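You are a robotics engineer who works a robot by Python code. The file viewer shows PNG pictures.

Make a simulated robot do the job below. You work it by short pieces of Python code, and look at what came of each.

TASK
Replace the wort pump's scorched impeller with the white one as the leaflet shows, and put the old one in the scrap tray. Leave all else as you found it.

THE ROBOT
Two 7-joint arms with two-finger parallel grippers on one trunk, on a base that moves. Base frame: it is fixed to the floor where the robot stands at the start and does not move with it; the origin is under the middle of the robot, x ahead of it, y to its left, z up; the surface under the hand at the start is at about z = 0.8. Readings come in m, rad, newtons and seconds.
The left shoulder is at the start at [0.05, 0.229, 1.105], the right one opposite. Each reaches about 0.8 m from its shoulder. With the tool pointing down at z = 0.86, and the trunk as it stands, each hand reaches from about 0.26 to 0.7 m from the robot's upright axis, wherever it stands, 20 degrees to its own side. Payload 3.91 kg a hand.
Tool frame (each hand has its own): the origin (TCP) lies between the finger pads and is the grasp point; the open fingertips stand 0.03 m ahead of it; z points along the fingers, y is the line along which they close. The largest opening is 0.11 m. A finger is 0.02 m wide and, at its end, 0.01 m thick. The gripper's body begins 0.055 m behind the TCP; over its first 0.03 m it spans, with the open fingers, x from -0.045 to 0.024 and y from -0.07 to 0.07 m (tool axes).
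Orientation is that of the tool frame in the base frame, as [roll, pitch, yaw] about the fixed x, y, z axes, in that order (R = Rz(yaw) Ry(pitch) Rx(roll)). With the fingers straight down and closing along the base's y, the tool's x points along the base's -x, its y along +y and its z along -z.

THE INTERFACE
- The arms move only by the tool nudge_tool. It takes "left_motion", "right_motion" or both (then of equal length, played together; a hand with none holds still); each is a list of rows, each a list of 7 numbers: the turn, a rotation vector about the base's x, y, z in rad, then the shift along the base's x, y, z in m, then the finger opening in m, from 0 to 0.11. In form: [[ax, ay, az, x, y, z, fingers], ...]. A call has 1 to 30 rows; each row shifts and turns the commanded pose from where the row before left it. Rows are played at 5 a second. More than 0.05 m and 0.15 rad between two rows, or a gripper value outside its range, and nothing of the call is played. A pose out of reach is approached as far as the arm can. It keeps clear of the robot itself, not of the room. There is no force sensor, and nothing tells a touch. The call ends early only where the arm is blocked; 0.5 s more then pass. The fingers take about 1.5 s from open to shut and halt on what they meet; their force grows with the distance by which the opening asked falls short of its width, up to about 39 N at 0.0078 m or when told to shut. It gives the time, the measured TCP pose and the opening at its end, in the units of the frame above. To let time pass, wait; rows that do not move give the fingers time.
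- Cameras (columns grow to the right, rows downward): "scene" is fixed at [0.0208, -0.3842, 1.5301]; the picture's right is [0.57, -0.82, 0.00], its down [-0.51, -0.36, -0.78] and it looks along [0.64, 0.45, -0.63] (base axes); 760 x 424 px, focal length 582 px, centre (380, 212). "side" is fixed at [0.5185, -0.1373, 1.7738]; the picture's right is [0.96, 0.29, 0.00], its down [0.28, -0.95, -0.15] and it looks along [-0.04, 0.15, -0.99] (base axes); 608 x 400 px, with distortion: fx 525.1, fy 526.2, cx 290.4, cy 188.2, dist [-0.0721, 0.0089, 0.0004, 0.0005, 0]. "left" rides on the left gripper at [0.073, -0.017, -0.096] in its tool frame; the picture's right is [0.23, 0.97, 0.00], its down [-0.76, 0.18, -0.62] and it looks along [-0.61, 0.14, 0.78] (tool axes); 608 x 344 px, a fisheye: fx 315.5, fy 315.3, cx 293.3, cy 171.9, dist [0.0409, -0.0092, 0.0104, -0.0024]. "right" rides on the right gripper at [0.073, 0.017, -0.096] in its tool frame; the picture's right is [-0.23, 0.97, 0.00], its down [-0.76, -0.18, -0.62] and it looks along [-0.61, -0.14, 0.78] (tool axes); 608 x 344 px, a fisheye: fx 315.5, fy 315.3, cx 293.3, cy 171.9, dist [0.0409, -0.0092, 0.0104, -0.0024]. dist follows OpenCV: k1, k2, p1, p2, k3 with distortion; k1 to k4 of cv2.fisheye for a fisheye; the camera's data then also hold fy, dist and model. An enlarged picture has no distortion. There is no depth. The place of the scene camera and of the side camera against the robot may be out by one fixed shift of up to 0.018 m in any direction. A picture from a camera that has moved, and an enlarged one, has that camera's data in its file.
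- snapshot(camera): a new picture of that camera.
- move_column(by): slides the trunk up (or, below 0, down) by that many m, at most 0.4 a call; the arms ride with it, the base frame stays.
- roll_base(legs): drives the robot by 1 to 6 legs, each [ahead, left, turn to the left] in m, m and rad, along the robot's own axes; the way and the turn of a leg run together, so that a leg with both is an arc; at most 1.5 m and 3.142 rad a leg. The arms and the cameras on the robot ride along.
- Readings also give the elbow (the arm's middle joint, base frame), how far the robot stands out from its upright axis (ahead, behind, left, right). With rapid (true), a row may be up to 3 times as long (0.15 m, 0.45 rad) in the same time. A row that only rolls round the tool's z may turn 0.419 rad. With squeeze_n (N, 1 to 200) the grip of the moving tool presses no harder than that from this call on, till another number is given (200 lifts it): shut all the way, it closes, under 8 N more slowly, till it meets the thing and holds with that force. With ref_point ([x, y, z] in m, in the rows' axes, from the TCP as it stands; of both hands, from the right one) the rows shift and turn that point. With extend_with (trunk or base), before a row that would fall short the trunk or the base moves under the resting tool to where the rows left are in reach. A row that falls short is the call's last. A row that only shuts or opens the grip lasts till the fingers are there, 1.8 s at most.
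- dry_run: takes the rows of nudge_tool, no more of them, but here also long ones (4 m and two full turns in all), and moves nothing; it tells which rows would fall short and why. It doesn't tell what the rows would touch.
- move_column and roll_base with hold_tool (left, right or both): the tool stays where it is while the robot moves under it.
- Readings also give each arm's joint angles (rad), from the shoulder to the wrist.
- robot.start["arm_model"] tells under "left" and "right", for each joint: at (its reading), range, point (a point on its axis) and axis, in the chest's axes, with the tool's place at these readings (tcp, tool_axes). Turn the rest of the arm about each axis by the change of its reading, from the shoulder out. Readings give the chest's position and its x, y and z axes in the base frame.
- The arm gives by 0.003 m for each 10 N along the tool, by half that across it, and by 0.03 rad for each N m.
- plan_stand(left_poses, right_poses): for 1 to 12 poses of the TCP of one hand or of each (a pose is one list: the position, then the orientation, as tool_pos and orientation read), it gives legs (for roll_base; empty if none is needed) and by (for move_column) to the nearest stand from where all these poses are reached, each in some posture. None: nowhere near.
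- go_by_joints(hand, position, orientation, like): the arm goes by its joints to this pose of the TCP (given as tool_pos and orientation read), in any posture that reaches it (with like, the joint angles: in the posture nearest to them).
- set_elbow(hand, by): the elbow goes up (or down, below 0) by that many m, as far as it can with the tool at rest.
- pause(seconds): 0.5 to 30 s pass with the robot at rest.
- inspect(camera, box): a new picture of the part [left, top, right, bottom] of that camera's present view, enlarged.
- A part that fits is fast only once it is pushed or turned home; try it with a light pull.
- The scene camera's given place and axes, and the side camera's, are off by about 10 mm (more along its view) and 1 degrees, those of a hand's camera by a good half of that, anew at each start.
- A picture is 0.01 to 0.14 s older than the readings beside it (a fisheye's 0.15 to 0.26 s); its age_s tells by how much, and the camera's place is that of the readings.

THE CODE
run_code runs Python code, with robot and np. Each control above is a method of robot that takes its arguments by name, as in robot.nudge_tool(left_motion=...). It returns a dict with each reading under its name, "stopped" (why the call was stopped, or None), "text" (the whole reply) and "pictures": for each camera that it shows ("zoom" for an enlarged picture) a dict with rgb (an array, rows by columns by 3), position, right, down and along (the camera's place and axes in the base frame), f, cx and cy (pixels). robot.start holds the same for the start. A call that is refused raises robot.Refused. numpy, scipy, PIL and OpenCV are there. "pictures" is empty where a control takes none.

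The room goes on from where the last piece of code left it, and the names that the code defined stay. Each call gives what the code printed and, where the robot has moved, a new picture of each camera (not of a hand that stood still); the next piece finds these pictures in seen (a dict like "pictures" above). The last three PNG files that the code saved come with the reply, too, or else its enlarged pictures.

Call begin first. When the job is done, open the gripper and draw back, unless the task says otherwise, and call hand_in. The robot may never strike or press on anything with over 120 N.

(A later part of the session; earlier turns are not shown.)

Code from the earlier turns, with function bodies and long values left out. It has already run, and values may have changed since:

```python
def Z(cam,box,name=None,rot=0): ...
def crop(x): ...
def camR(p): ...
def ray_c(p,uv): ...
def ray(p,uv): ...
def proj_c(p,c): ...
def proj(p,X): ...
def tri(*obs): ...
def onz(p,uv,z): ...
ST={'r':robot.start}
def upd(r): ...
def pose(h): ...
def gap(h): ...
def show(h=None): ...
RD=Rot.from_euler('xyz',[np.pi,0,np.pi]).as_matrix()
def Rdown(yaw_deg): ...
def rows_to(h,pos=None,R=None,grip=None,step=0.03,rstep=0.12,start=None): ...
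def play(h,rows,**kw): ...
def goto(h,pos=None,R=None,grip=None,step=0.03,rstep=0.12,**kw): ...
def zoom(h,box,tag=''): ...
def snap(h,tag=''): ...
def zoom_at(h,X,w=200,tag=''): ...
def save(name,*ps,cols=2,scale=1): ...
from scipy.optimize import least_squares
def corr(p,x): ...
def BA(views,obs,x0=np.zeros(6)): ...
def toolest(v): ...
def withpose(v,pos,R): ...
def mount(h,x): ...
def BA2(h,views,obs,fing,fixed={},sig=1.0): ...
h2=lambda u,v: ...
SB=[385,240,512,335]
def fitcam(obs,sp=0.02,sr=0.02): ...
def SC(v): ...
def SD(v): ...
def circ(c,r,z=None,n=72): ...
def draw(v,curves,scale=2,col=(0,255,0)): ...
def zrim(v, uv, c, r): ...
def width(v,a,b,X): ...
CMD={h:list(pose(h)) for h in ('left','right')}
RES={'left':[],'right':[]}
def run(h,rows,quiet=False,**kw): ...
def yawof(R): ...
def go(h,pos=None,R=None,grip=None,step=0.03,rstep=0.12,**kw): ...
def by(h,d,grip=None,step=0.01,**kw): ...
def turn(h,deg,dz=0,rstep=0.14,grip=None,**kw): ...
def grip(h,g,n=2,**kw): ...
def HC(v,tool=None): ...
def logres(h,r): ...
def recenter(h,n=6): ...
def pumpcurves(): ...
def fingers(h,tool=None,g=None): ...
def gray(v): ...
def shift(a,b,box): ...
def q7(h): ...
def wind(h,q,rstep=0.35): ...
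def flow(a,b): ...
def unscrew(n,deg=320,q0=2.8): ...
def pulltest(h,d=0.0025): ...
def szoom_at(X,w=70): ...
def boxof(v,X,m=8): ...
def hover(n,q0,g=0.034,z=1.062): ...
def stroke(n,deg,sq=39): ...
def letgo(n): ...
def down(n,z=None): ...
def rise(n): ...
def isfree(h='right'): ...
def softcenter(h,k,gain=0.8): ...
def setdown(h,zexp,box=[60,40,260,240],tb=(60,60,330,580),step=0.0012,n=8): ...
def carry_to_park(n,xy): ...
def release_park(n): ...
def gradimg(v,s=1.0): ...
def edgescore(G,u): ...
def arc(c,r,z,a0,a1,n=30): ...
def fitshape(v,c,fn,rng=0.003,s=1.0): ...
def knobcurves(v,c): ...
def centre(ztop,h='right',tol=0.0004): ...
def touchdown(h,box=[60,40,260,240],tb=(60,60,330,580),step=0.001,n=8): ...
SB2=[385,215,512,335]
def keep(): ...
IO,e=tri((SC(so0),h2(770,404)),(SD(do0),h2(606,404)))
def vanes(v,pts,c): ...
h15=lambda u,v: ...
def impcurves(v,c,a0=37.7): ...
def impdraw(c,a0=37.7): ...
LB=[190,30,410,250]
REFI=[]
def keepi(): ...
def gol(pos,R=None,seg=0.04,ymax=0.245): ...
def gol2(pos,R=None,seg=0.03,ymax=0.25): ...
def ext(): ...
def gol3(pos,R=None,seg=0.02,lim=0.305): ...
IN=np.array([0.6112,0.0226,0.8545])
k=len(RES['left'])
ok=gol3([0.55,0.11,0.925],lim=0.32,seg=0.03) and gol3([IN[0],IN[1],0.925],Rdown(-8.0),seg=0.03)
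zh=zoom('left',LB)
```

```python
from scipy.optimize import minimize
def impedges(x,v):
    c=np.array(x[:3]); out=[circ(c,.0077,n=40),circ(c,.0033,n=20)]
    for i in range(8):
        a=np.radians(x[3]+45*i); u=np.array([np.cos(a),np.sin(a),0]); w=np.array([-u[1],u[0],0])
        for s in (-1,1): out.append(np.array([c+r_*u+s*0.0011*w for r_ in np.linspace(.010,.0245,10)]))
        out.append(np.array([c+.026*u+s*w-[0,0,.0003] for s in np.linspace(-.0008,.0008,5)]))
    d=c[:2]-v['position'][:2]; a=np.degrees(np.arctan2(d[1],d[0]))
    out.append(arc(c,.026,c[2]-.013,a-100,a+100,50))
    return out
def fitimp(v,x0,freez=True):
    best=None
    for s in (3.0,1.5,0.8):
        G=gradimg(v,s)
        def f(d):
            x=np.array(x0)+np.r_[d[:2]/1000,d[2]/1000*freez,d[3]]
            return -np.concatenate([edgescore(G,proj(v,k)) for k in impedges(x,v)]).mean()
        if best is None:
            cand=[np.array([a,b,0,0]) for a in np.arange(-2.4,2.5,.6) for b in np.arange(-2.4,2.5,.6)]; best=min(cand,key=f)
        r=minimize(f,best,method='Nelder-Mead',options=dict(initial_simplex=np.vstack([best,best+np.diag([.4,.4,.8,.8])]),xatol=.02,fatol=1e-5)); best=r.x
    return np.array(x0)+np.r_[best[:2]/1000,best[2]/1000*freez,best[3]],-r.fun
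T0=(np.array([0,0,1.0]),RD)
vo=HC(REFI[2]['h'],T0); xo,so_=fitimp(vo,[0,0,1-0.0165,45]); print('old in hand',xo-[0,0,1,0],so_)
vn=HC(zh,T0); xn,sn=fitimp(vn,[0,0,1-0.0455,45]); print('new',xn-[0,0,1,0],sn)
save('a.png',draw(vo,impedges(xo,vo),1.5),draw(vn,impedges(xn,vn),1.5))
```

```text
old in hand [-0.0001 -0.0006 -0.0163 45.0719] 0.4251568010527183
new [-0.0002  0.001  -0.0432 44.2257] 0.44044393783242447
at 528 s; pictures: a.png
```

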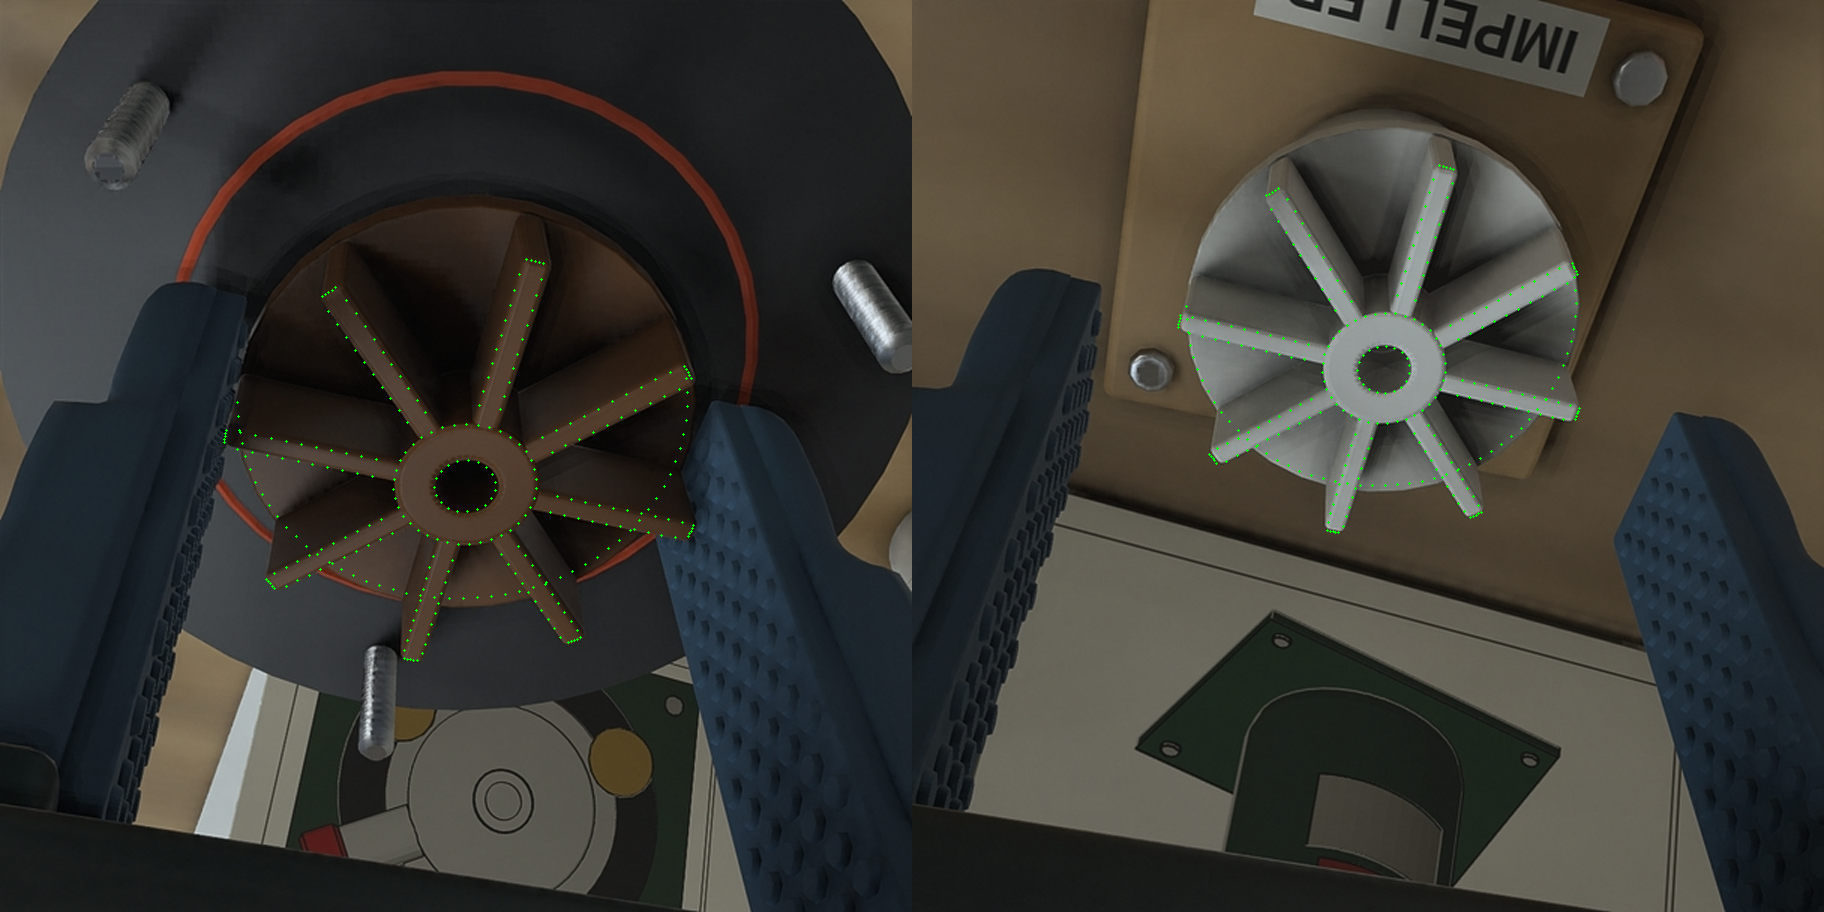

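```python
def toolvec(h,d): return CMD[h][1]@RD.T@np.array(d)
def impstep(xn,dzleft):
    d=xn[:3]-xo[:3]; d[2]+=dzleft
    go('left',CMD['left'][0]+toolvec('left',d),Rdown(yawof(CMD['left'][1])+(xn[3]-xo[3])*0.7),step=0.005); upd(robot.pause(seconds=0.5))
    z=zoom('left',LB); v=HC(z,T0); x,s=fitimp(v,[0,0,xo[2]-dzleft,45]); print('new',(x-xo)*[1000,1000,1000,1],s); return x,z
xn,z=impstep(xn,0.007)
xn,z=impstep(xn,0.0)
print(ST['r']['left_joint angles'])
save('a.png',z,REFI[0]['h']); save('b.png',szoom_at(IN))
```

```text
left cmd [0.6114 0.0242 0.8801] yaw -8.6 res mm/mrad [ 0.6 -1.8 -1.4  0.6  3.  -3.4] gap 0.0659 q7 -2.916 t 528.9
new [ 0.897   0.2295 -8.8985 -0.5086] 0.4343492903806367
left cmd [0.6123 0.0243 0.8712] yaw -8.9 res mm/mrad [-0.3 -1.9  0.8  2.6  3.   0.4] gap 0.0659 q7 -2.951 t 530.0
new [-0.7261 -0.7016 -1.3207 -0.097 ] 0.43221472733587857
[1.363, 0.328, -1.983, 0.693, -1.318, 1.117, -2.95]
at 531 s; pictures: scene, left, side, a.png, b.png
```

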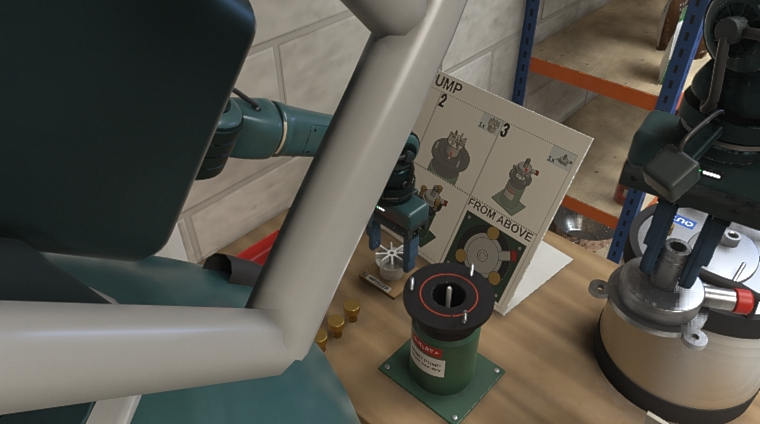

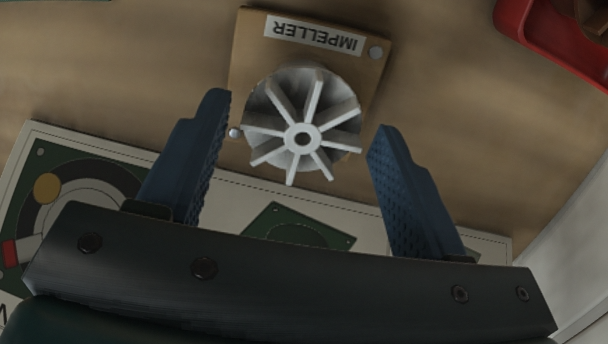

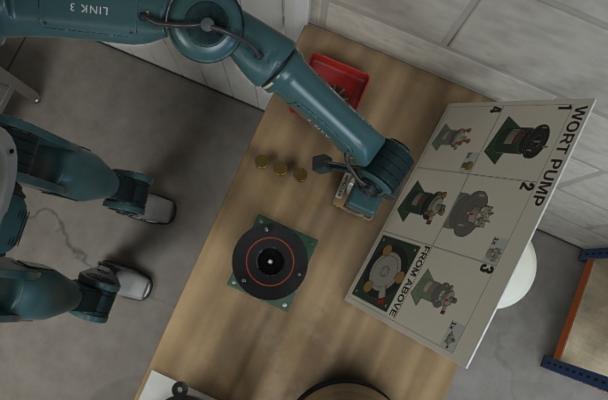

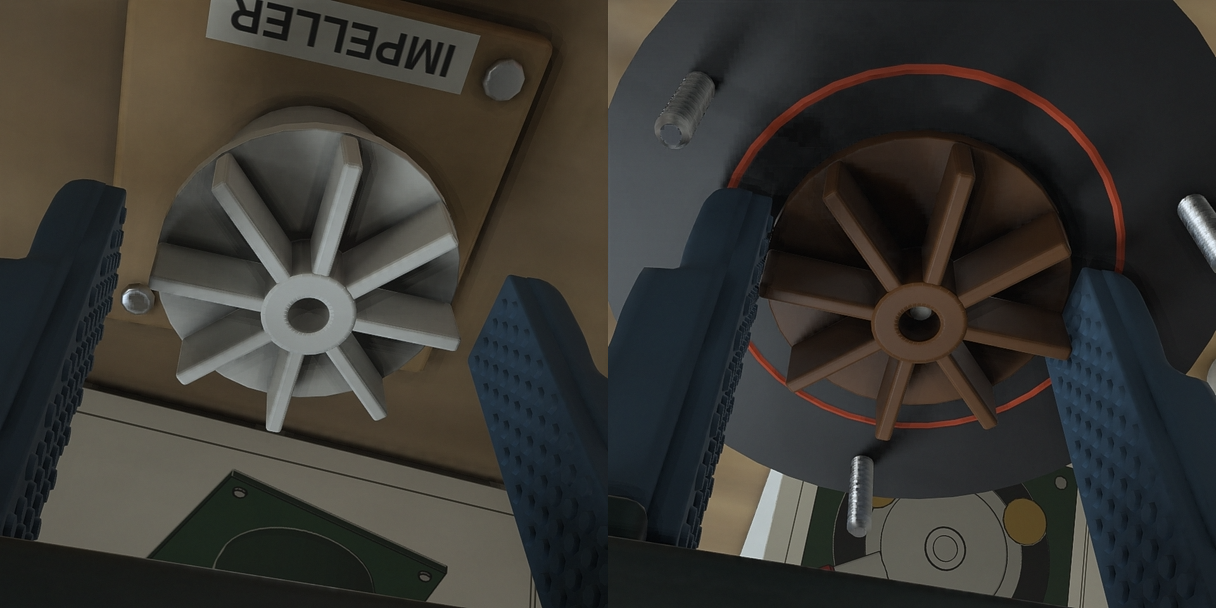

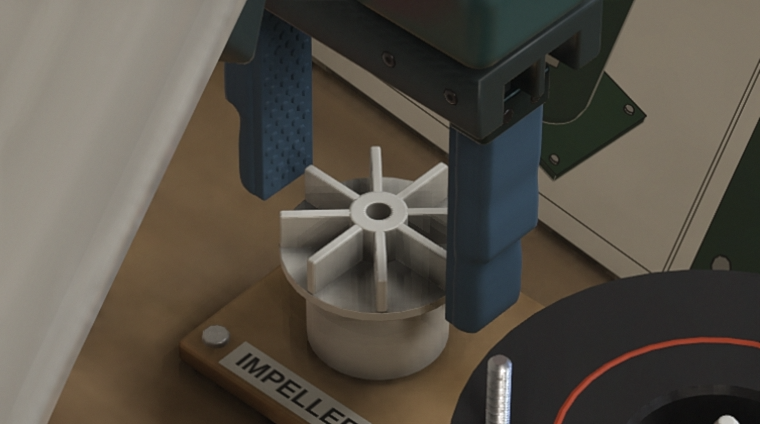

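```python
by('left',toolvec('left',[-0.0005,-0.0005,-0.0008]))
grip('left',0.0,squeeze_n=20); upd(robot.pause(seconds=0.5))
def inhand():
    z=zoom('left',LB); x,s=fitimp(HC(z,T0),xo); print('in hand vs old',(x-xo)*[1000,1000,1000,1],s); return x,z
x1,z1=inhand()
by('left',[0,0,0.006],step=0.002); s1=szoom_at(IN)
by('left',[0,0,0.05],step=0.005); upd(robot.pause(seconds=0.5)); x2,z2=inhand(); s2=szoom_at(IN)
save('a.png',z1,z2); save('b.png',s1,s2)
```

```text
left cmd [0.6117 0.0238 0.8704] yaw -8.9 res mm/mrad [-0.   0.6  0.2  2.6  3.  -1.6] gap 0.0659 q7 -2.944 t 530.9
left cmd [0.6117 0.0238 0.8704] yaw -8.9 res mm/mrad [ 0.3  0.5  0.2  2.6  3.  -1.6] gap 0.0539 q7 -2.946 t 532.1
in hand vs old [-0.4309 -0.2097  0.8466  0.1748] 0.42542808184657827
left cmd [0.6117 0.0238 0.8764] yaw -8.9 res mm/mrad [-0.9  0.7  0.6  2.6  3.  -1.6] gap 0.0539 q7 -2.932 t 533.6
left cmd [0.6117 0.0238 0.9264] yaw -8.9 res mm/mrad [-0.  -0.6 -1.1  2.6  3.  -1.6] gap 0.0539 q7 -2.864 t 536.2
in hand vs old [ 0.3966 -0.122  -0.5209 -0.0406] 0.4293596155593896
at 537 s; pictures: scene, left, side, a.png, b.png
```

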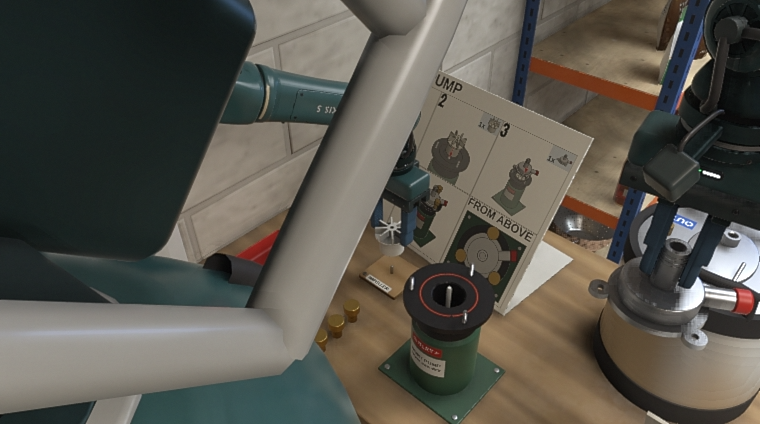

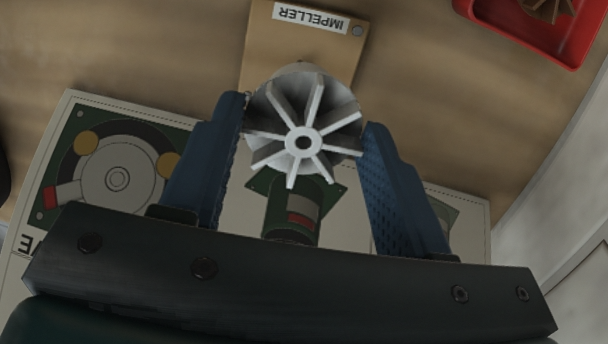

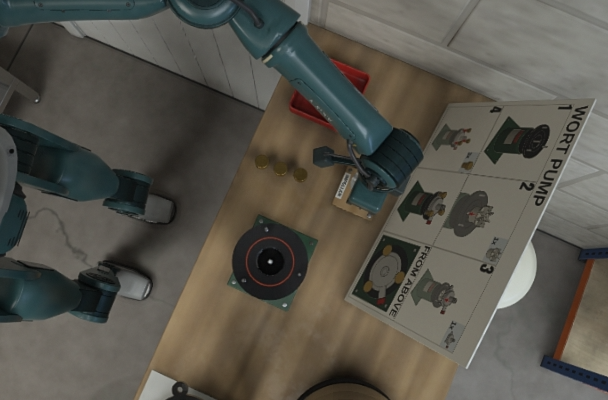

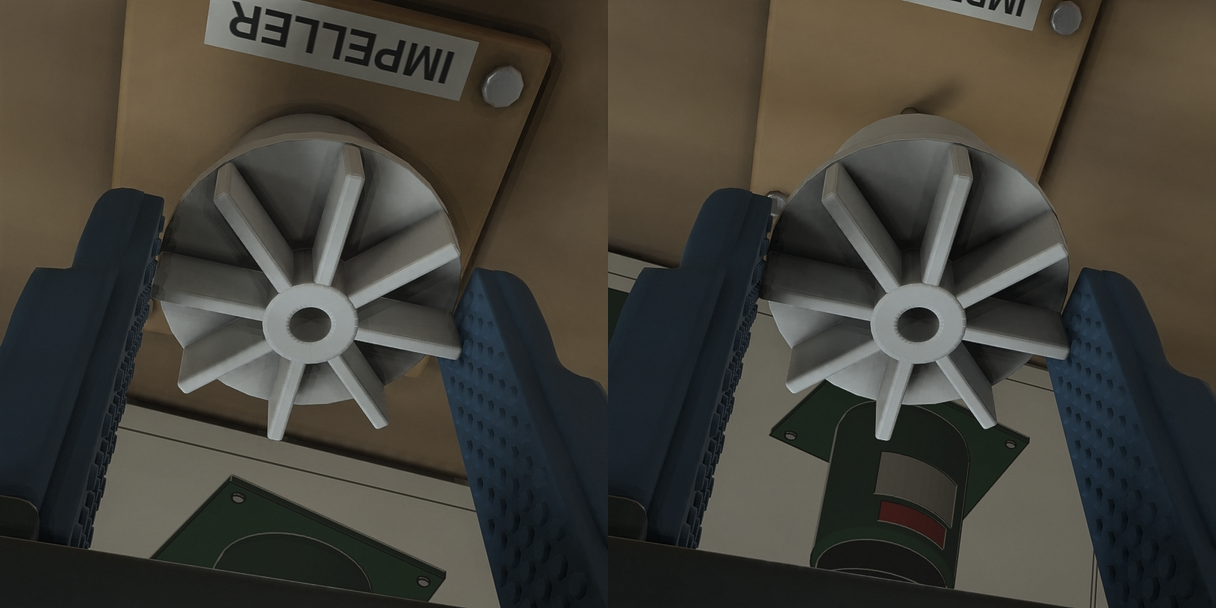

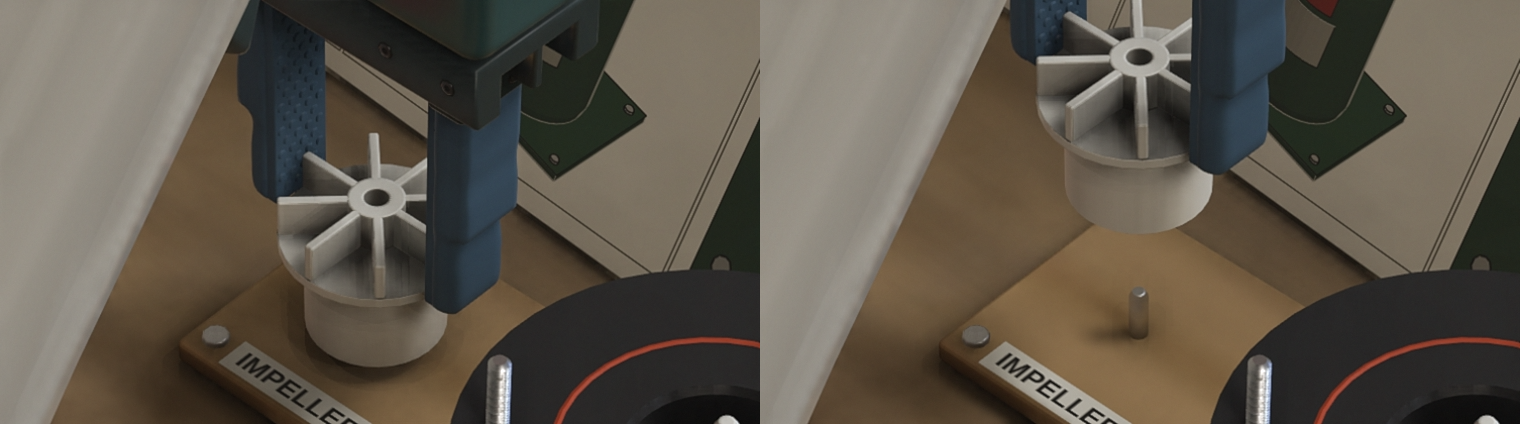

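```python
def ringpix(v):
    I=v['rgb'].astype(float); m=(I[...,0]>85)&(I[...,0]>2.0*I[...,1])&(I[...,0]>2.4*I[...,2])&(I[...,1]>0.22*I[...,0])
    y,x=np.nonzero(m); return np.c_[x,y].astype(float)
def ringfit(v,c0,R_=0.0352):
    u=ringpix(v); d=np.c_[(u[:,0]-v['cx'])/v['f'],(u[:,1]-v['cy'])/v['f'],np.ones(len(u))]@camR(v).T; o=np.array(v['position'])
    def res(c,sel=slice(None)):
        X=o+d[sel]*((c[2]-o[2])/d[sel,2])[:,None]; return (np.hypot(X[:,0]-c[0],X[:,1]-c[1])-R_)*1000
    sel=np.abs(res(np.array(c0)))<5
    s=least_squares(lambda c:res(c,sel),c0,loss='soft_l1',f_scale=1.0,x_scale=.001)
    sel=np.abs(res(s.x))<1.5
    s=least_squares(lambda c:res(c,sel),s.x,x_scale=.001)
    return s.x,int(sel.sum()),float(np.std(s.fun))
for r_ in REFI:
    dz=r_['cmd'][0][2]-0.9595-0.001; c,n,e=ringfit(HC(r_['h'],T0),[0,0,1-dz]); print('cmd z %.3f'%r_['cmd'][0][2],((c-[0,0,1])*1000).round(2),n,round(e,2))
k=len(RES['left'])
ok=gol3([0.59,0.01,1.0],seg=0.04) and gol3([0.56,-0.02,1.09],seg=0.05) and gol3([IO[0],IO[1],1.09],Rdown(-7.3),seg=0.05)
softcenter('left',k); go('left',[IO[0],IO[1],1.065],Rdown(-7.3),step=0.01); go('left',[IO[0],IO[1],1.046],step=0.006)
def ringnow(h='left',box=None):
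    upd(robot.pause(seconds=0.5)); z=zoom(h,box or LB); dz=CMD[h][0][2]-0.9595
    c,n,e=ringfit(HC(z,T0),[0,0,1-dz]); c=c-[0,0,1]; print('cmd',CMD[h][0],'ring',(c*1000).round(2),n,round(e,2)); return c,z
c,z=ringnow(); s=zoom('scene',SB2)
save('a.png',z,REFI[7]['h']); save('b.png',s,REFI[7]['s'])
```

```text
cmd z 0.993 [ -0.24  -0.03 -31.95] 4659 0.31
cmd z 0.996 [ -0.34   0.05 -34.69] 4899 0.32
cmd z 1.001 [ -0.27  -0.43 -39.91] 3783 0.31
cmd z 1.013 [  0.29  -0.49 -51.48] 3433 0.31
cmd z 1.025 [  0.43  -0.41 -63.41] 3276 0.31
cmd z 1.031 [  0.2   -0.56 -68.46] 3340 0.31
cmd z 1.037 [  0.26  -0.99 -75.08] 3220 0.31
cmd z 1.045 [ -0.36  -1.   -82.63] 2489 0.31
cmd z 1.080 [  -0.31    0.16 -117.2 ] 1426 0.28
   [0.601 0.017 0.963] elbow [0.346, 0.1382, 1.2525] outer y 0.210 [ 0.   1.1 -1. ]
   [0.59 0.01 1.  ] elbow [0.3415, 0.1516, 1.2752] outer y 0.223 [ 0.1 -1.   0. ]
   [ 0.575 -0.005  1.045] elbow [0.331, 0.1587, 1.3036] outer y 0.232 [-2.8  1.1  0.9]
   [ 0.56 -0.02  1.09] elbow [0.3231, 0.1624, 1.3299] outer y 0.235 [-2.7  0.3 -1.6]
   [ 0.538 -0.061  1.09 ] elbow [0.3321, 0.1476, 1.3323] outer y 0.220 [ 0.2 -0.2  1.4]
   [ 0.517 -0.102  1.09 ] elbow [0.3353, 0.1304, 1.3416] outer y 0.200 [ 1.2 -0.6 -1.3]
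   [ 0.495 -0.143  1.09 ] elbow [0.3433, 0.1084, 1.3435] outer y 0.175 [ 0.7 -0.8  0.5]
  aim corrected [-0.4 -0.  -0.1  0.6  1.2 -0.4]
left cmd [ 0.4953 -0.1433  1.065 ] yaw -7.3 res mm/mrad [-0.3  1.4 -0.5  0.6  3.   0.2] gap 0.0539 q7 -2.168 t 544.7
left cmd [ 0.4953 -0.1433  1.046 ] yaw -7.3 res mm/mrad [ 1.5 -1.  -0.6  0.6  3.   0.2] gap 0.0539 q7 -2.168 t 545.9
cmd [ 0.4953 -0.1433  1.046 ] ring [ -0.81   0.26 -84.13] 2119 0.3
at 546 s; pictures: scene, left, side, a.png, b.png
```

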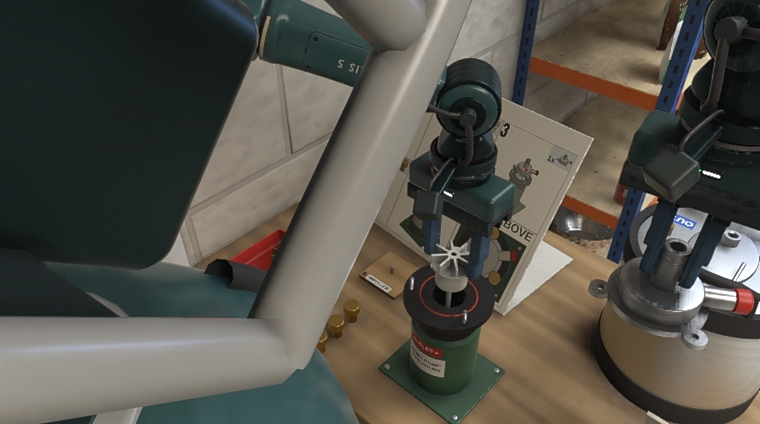

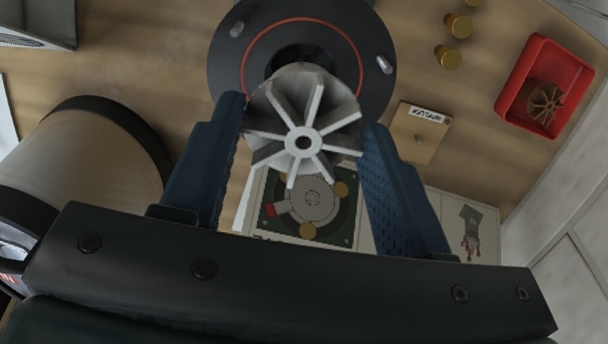

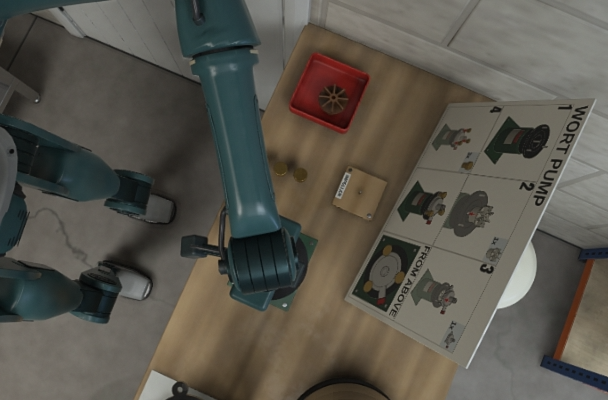

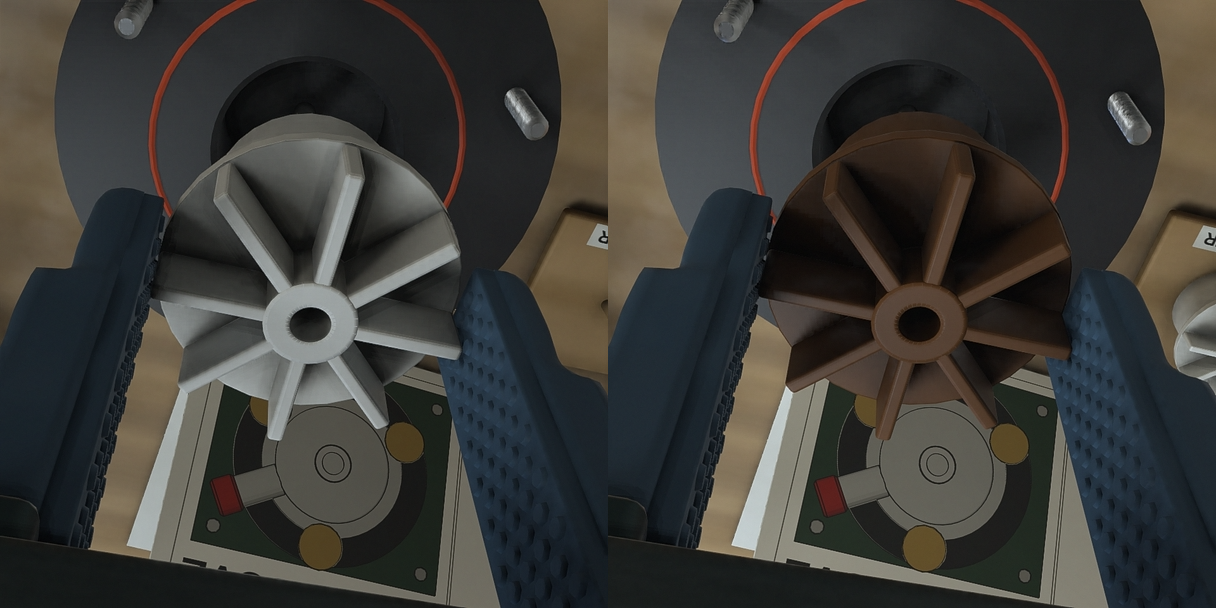

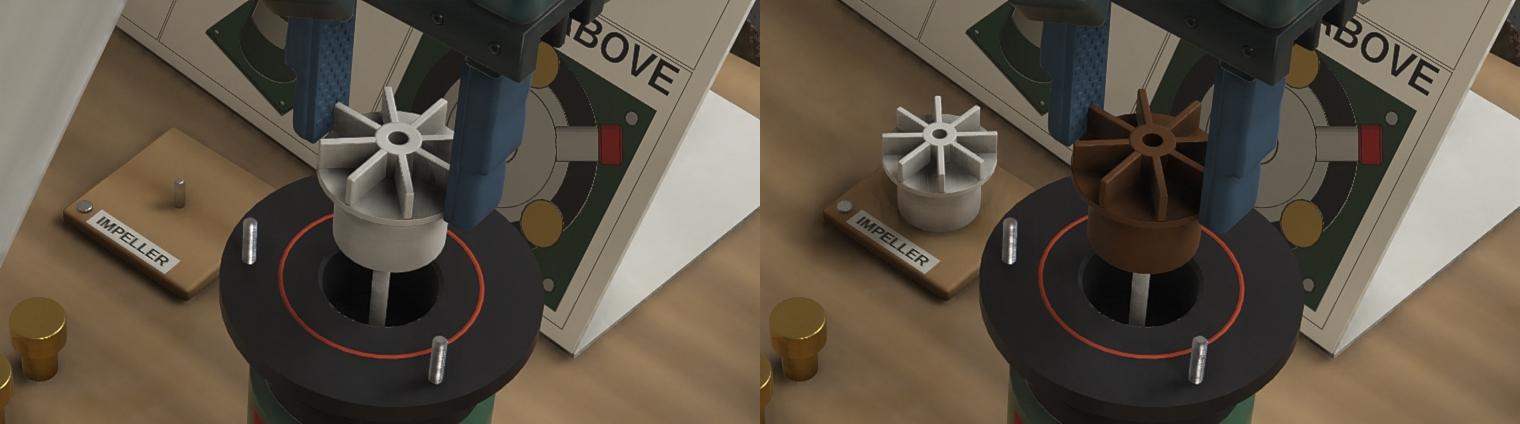

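```python
TGT=np.array([0.0001,-0.0005])
def servo(c,dz,gain=0.9,h='left',tgt=None,step=0.002):
    d=(c[:2]-(TGT if tgt is None else tgt))*gain
    by(h,toolvec(h,[d[0],d[1],0])+[0,0,dz],step=step,quiet=True)
servo(c,-0.004); c,z=ringnow()
servo(c,-0.004); c,z=ringnow(); ims=[zoom('scene',SB2)]
for i in range(3):
    zprev=c[2]; servo(c,-0.004,gain=0.6); c,z=ringnow(); ims.append(zoom('scene',SB2))
    if c[2]-zprev<0.002: print('held up'); break
x,z=inhand(); save('a.png',*ims)
```

```text
cmd [ 0.4945 -0.1425  1.042 ] ring [ -0.23  -0.94 -81.46] 2240 0.3
cmd [ 0.4942 -0.1428  1.038 ] ring [  0.66  -1.   -77.07] 2922 0.3
cmd [ 0.4945 -0.1432  1.034 ] ring [  1.21   0.62 -73.04] 2683 0.3
cmd [ 0.4952 -0.1426  1.03  ] ring [  0.33  -0.65 -69.06] 2136 0.31
cmd [ 0.4954 -0.1427  1.026 ] ring [  0.22  -0.5  -65.11] 2273 0.31
in hand vs old [-0.0323 -0.1543  0.0824  0.0009] 0.42861355252654715
at 553 s; pictures: scene, left, side, a.png
```

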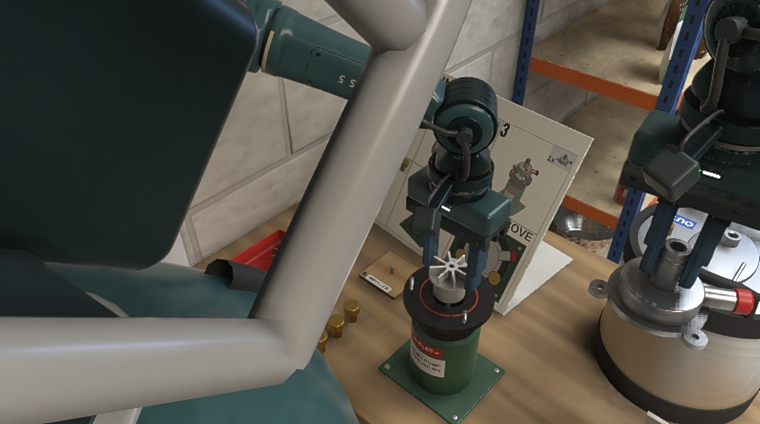

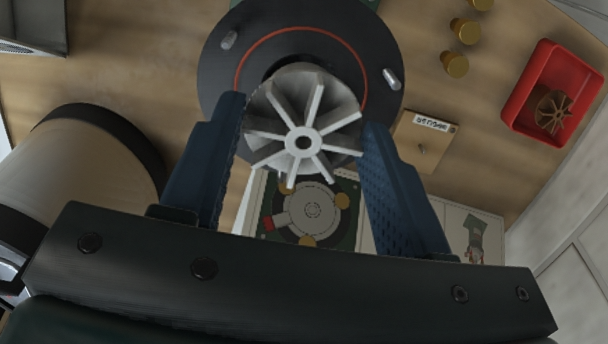

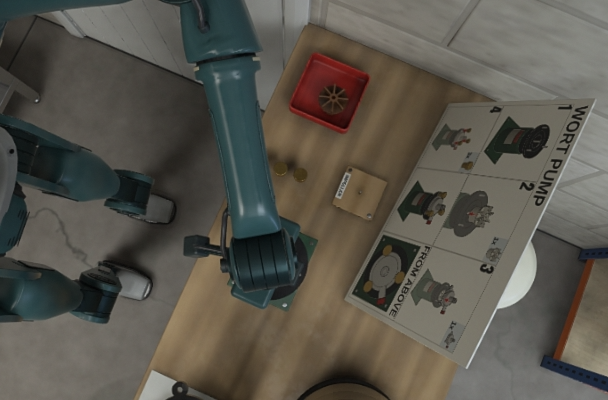

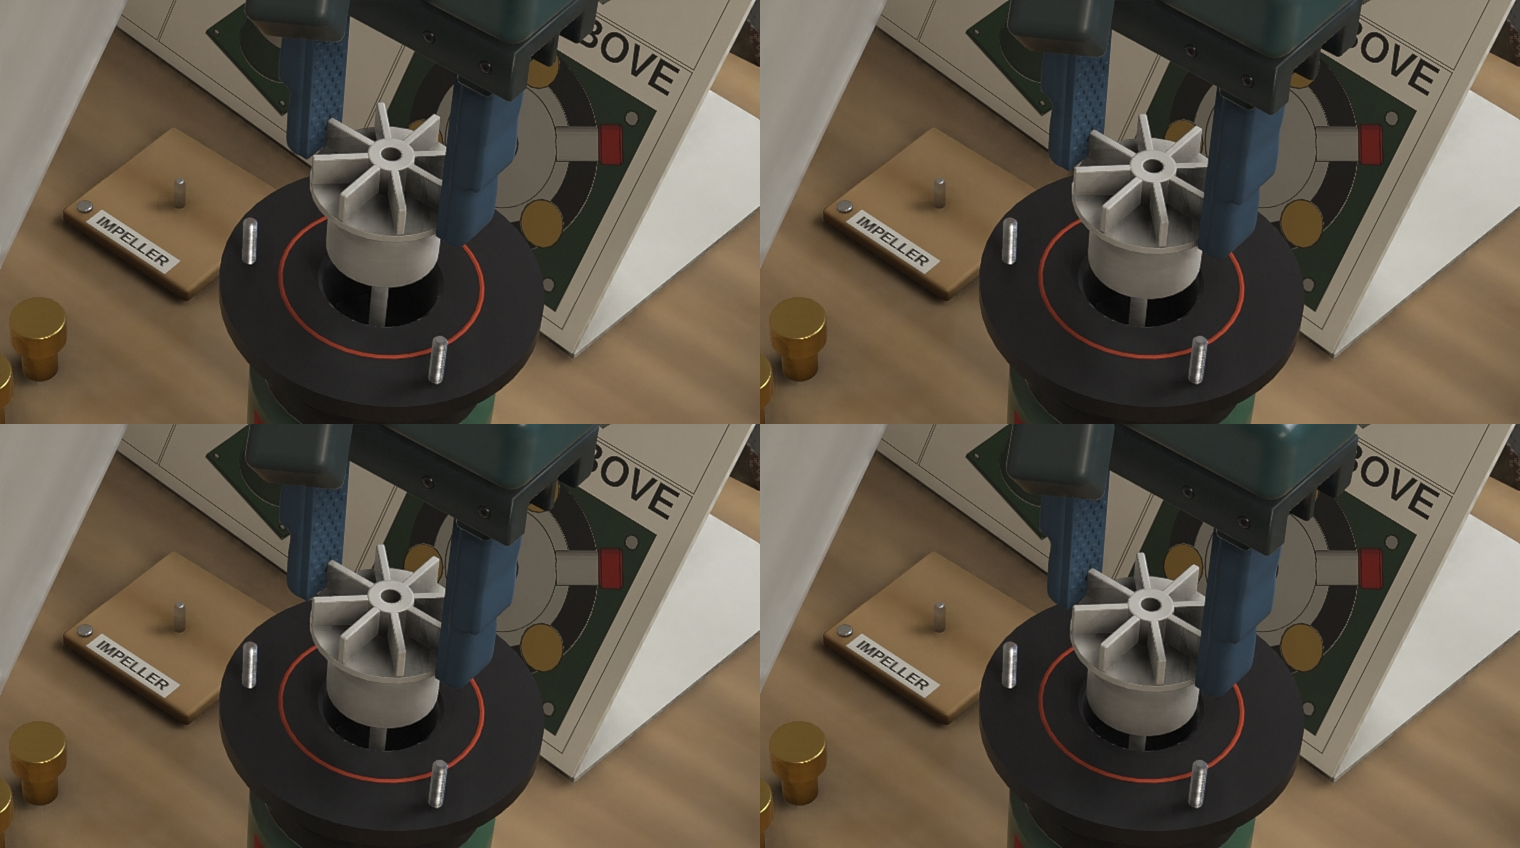

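```python
while -c[2]>0.0365:
    dz=min(0.006,-c[2]-0.035); zprev=c[2]; servo(c,-dz,gain=0.3); c,z=ringnow()
    if c[2]-zprev<dz*0.4: print('held up'); break
for i in range(4):
    servo(c,-0.0015,gain=0); c,z=ringnow()
x,z=inhand(); s=zoom('scene',SB2)
save('a.png',z,REFI[0]['h']); save('b.png',s,REFI[0]['s'])
```

```text
cmd [ 0.4954 -0.1427  1.02  ] ring [  0.7   -0.76 -60.05] 1815 0.32
cmd [ 0.4956 -0.1428  1.014 ] ring [  0.31  -0.7  -52.91] 2339 0.3
cmd [ 0.4956 -0.1429  1.008 ] ring [  0.23  -0.58 -48.03] 2930 0.29
cmd [ 0.4956 -0.1429  1.002 ] ring [  0.21  -0.59 -42.43] 3237 0.3
cmd [ 0.4957 -0.1429  0.996 ] ring [  0.31  -0.79 -35.79] 4120 0.31
cmd [ 0.4957 -0.1429  0.9945] ring [  0.14  -0.83 -34.31] 3522 0.3
cmd [ 0.4957 -0.1429  0.993 ] ring [  0.03  -0.82 -32.89] 3683 0.3
cmd [ 0.4957 -0.1429  0.9915] ring [ -0.01  -0.73 -32.53] 3445 0.31
cmd [ 0.4957 -0.1429  0.99  ] ring [  0.04  -0.74 -32.59] 2514 0.31
in hand vs old [-0.2037 -0.1371  0.4875 -0.0258] 0.4320226543784056
at 565 s; pictures: scene, left, side, a.png, b.png
```

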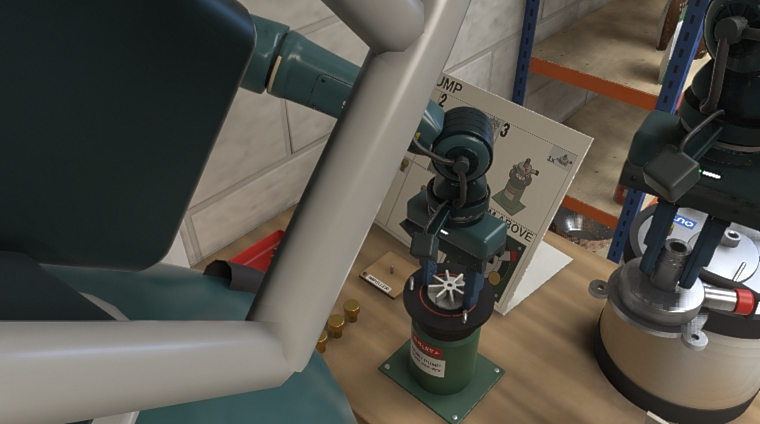

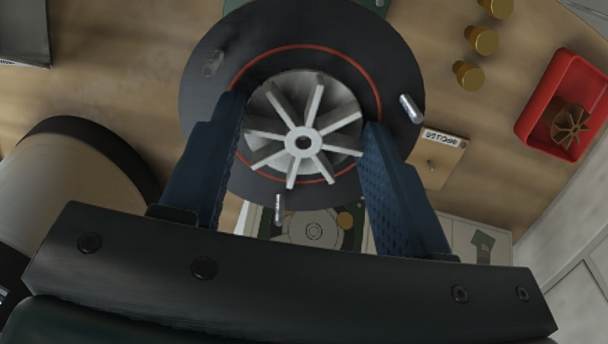

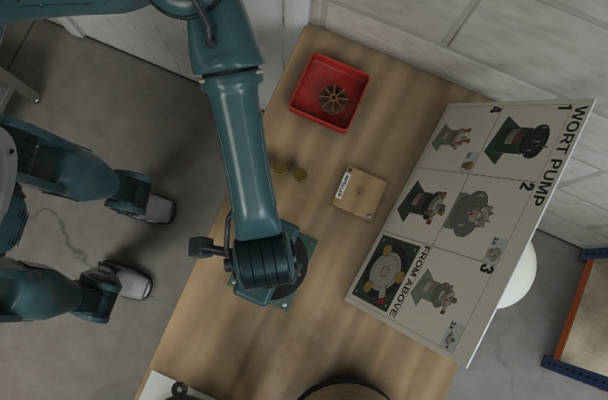

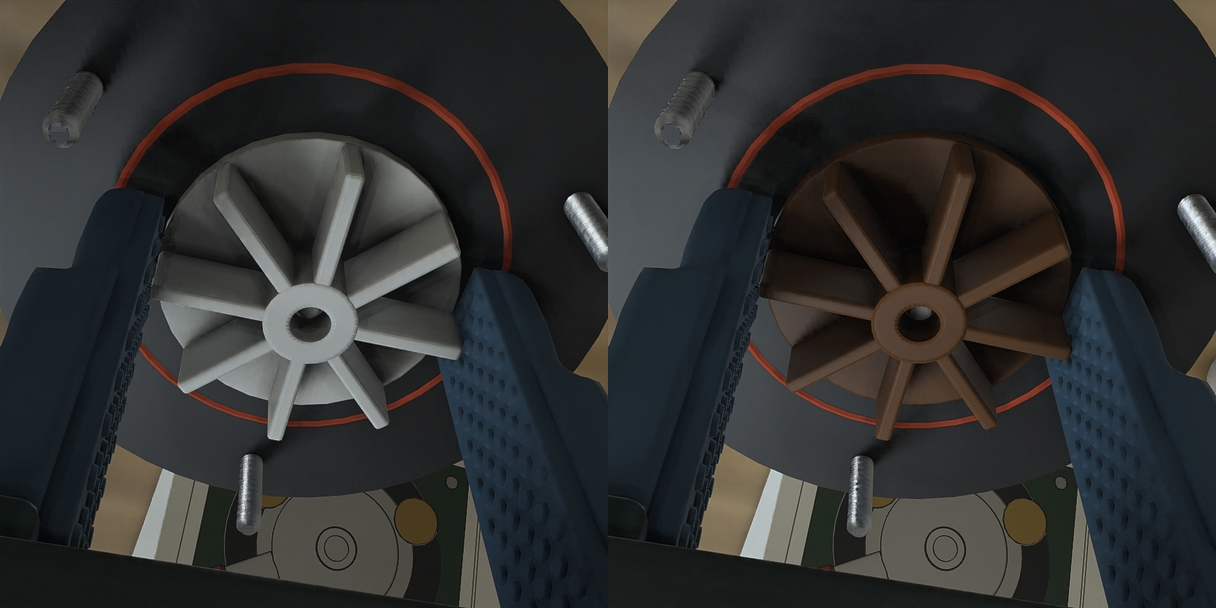

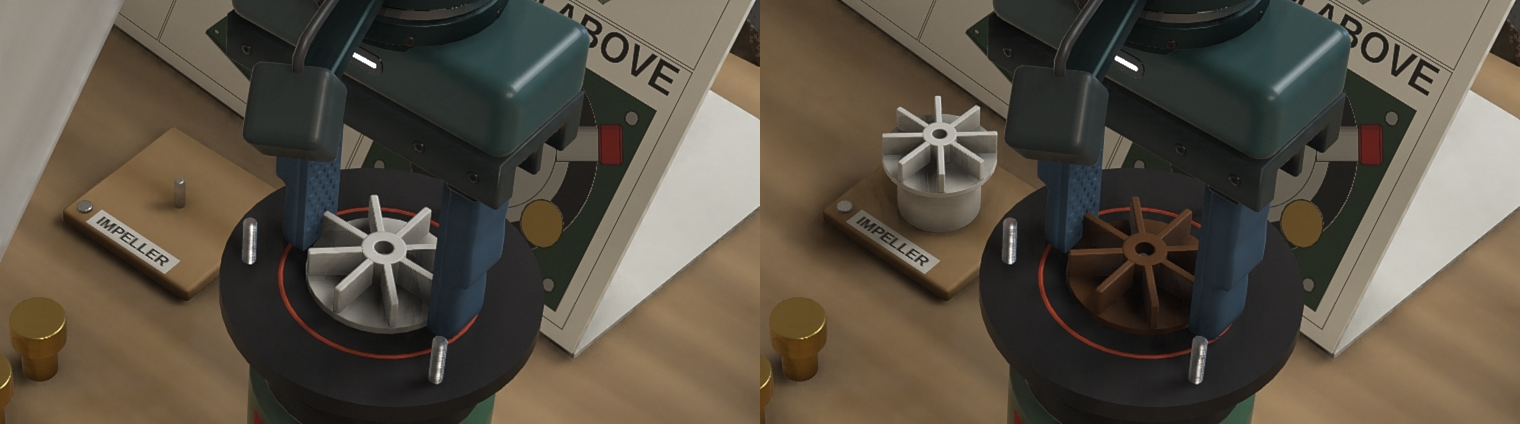

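```python
for i in range(2):
    servo(c,-0.0012,gain=0); c,z=ringnow()
x,z=inhand()
by('left',[0,0,0.0045],step=0.0015); c,z=ringnow()
grip('left',0.058,quiet=True); grip('left',0.066,quiet=True); upd(robot.pause(seconds=0.5))
c,z=ringnow(); x,z=inhand(); print('hub over ring',(x[2]-1-c[2])*1000,' old',(xo[2]-1+0.03195)*1000)
by('left',[0,0,0.06],step=0.012); 
gol3([0.52,-0.05,1.12],seg=0.05); gol3([0.56,0.05,1.15],Rdown(15),seg=0.04)
sn0=zoom('scene',SB); dn0=zoom('side',[215,205,325,315]); save('a.png',sn0,scale=2); save('b.png',dn0,scale=2)
```

```text
cmd [ 0.4957 -0.1429  0.9888] ring [ -0.03  -0.74 -32.51] 3212 0.3
cmd [ 0.4957 -0.1429  0.9876] ring [ -0.04  -0.73 -32.52] 3478 0.31
in hand vs old [-0.3382 -0.2084  0.6636 -0.076 ] 0.4296378499804507
left cmd [ 0.4957 -0.1429  0.9921] yaw -7.3 res mm/mrad [-0.3  0.5  0.6  1.6  2.   0.2] gap 0.0539 q7 -2.15 t 567.9
cmd [ 0.4957 -0.1429  0.9921] ring [  0.11  -0.86 -32.53] 2955 0.3
cmd [ 0.4957 -0.1429  0.9921] ring [ -0.1   -0.75 -32.55] 3692 0.31
in hand vs old [-0.6557 -0.1432  0.8575  0.0182] 0.4376716975375483
hub over ring 17.15369624382712  old 15.69730680006639
left cmd [ 0.4957 -0.1429  1.0521] yaw -7.3 res mm/mrad [-0.3  0.7  1.7  1.6  3.   0.2] gap 0.0662 q7 -2.166 t 572.5
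   [ 0.504 -0.112  1.075] elbow [0.3372, 0.128, 1.3346] outer y 0.199 [1.6 0.6 1.8]
   [ 0.512 -0.081  1.097] elbow [0.328, 0.1519, 1.3444] outer y 0.221 [-0.1  1.   2.5]
   [ 0.52 -0.05  1.12] elbow [0.3137, 0.1643, 1.3504] outer y 0.237 [ 0.2 -0.2  0.4]
   [ 0.533 -0.017  1.13 ] elbow [0.3024, 0.1775, 1.3548] outer y 0.250 [-1.   0.4  1. ]
   [0.547 0.017 1.14 ] elbow [0.3, 0.188, 1.3554] outer y 0.258 [ 0.  -2.1  0.5]
   [0.56 0.05 1.15] elbow [0.2966, 0.1884, 1.3486] outer y 0.264 [ 2.5  1.5 -0.4]
at 578 s; pictures: scene, left, side, a.png, b.png
```

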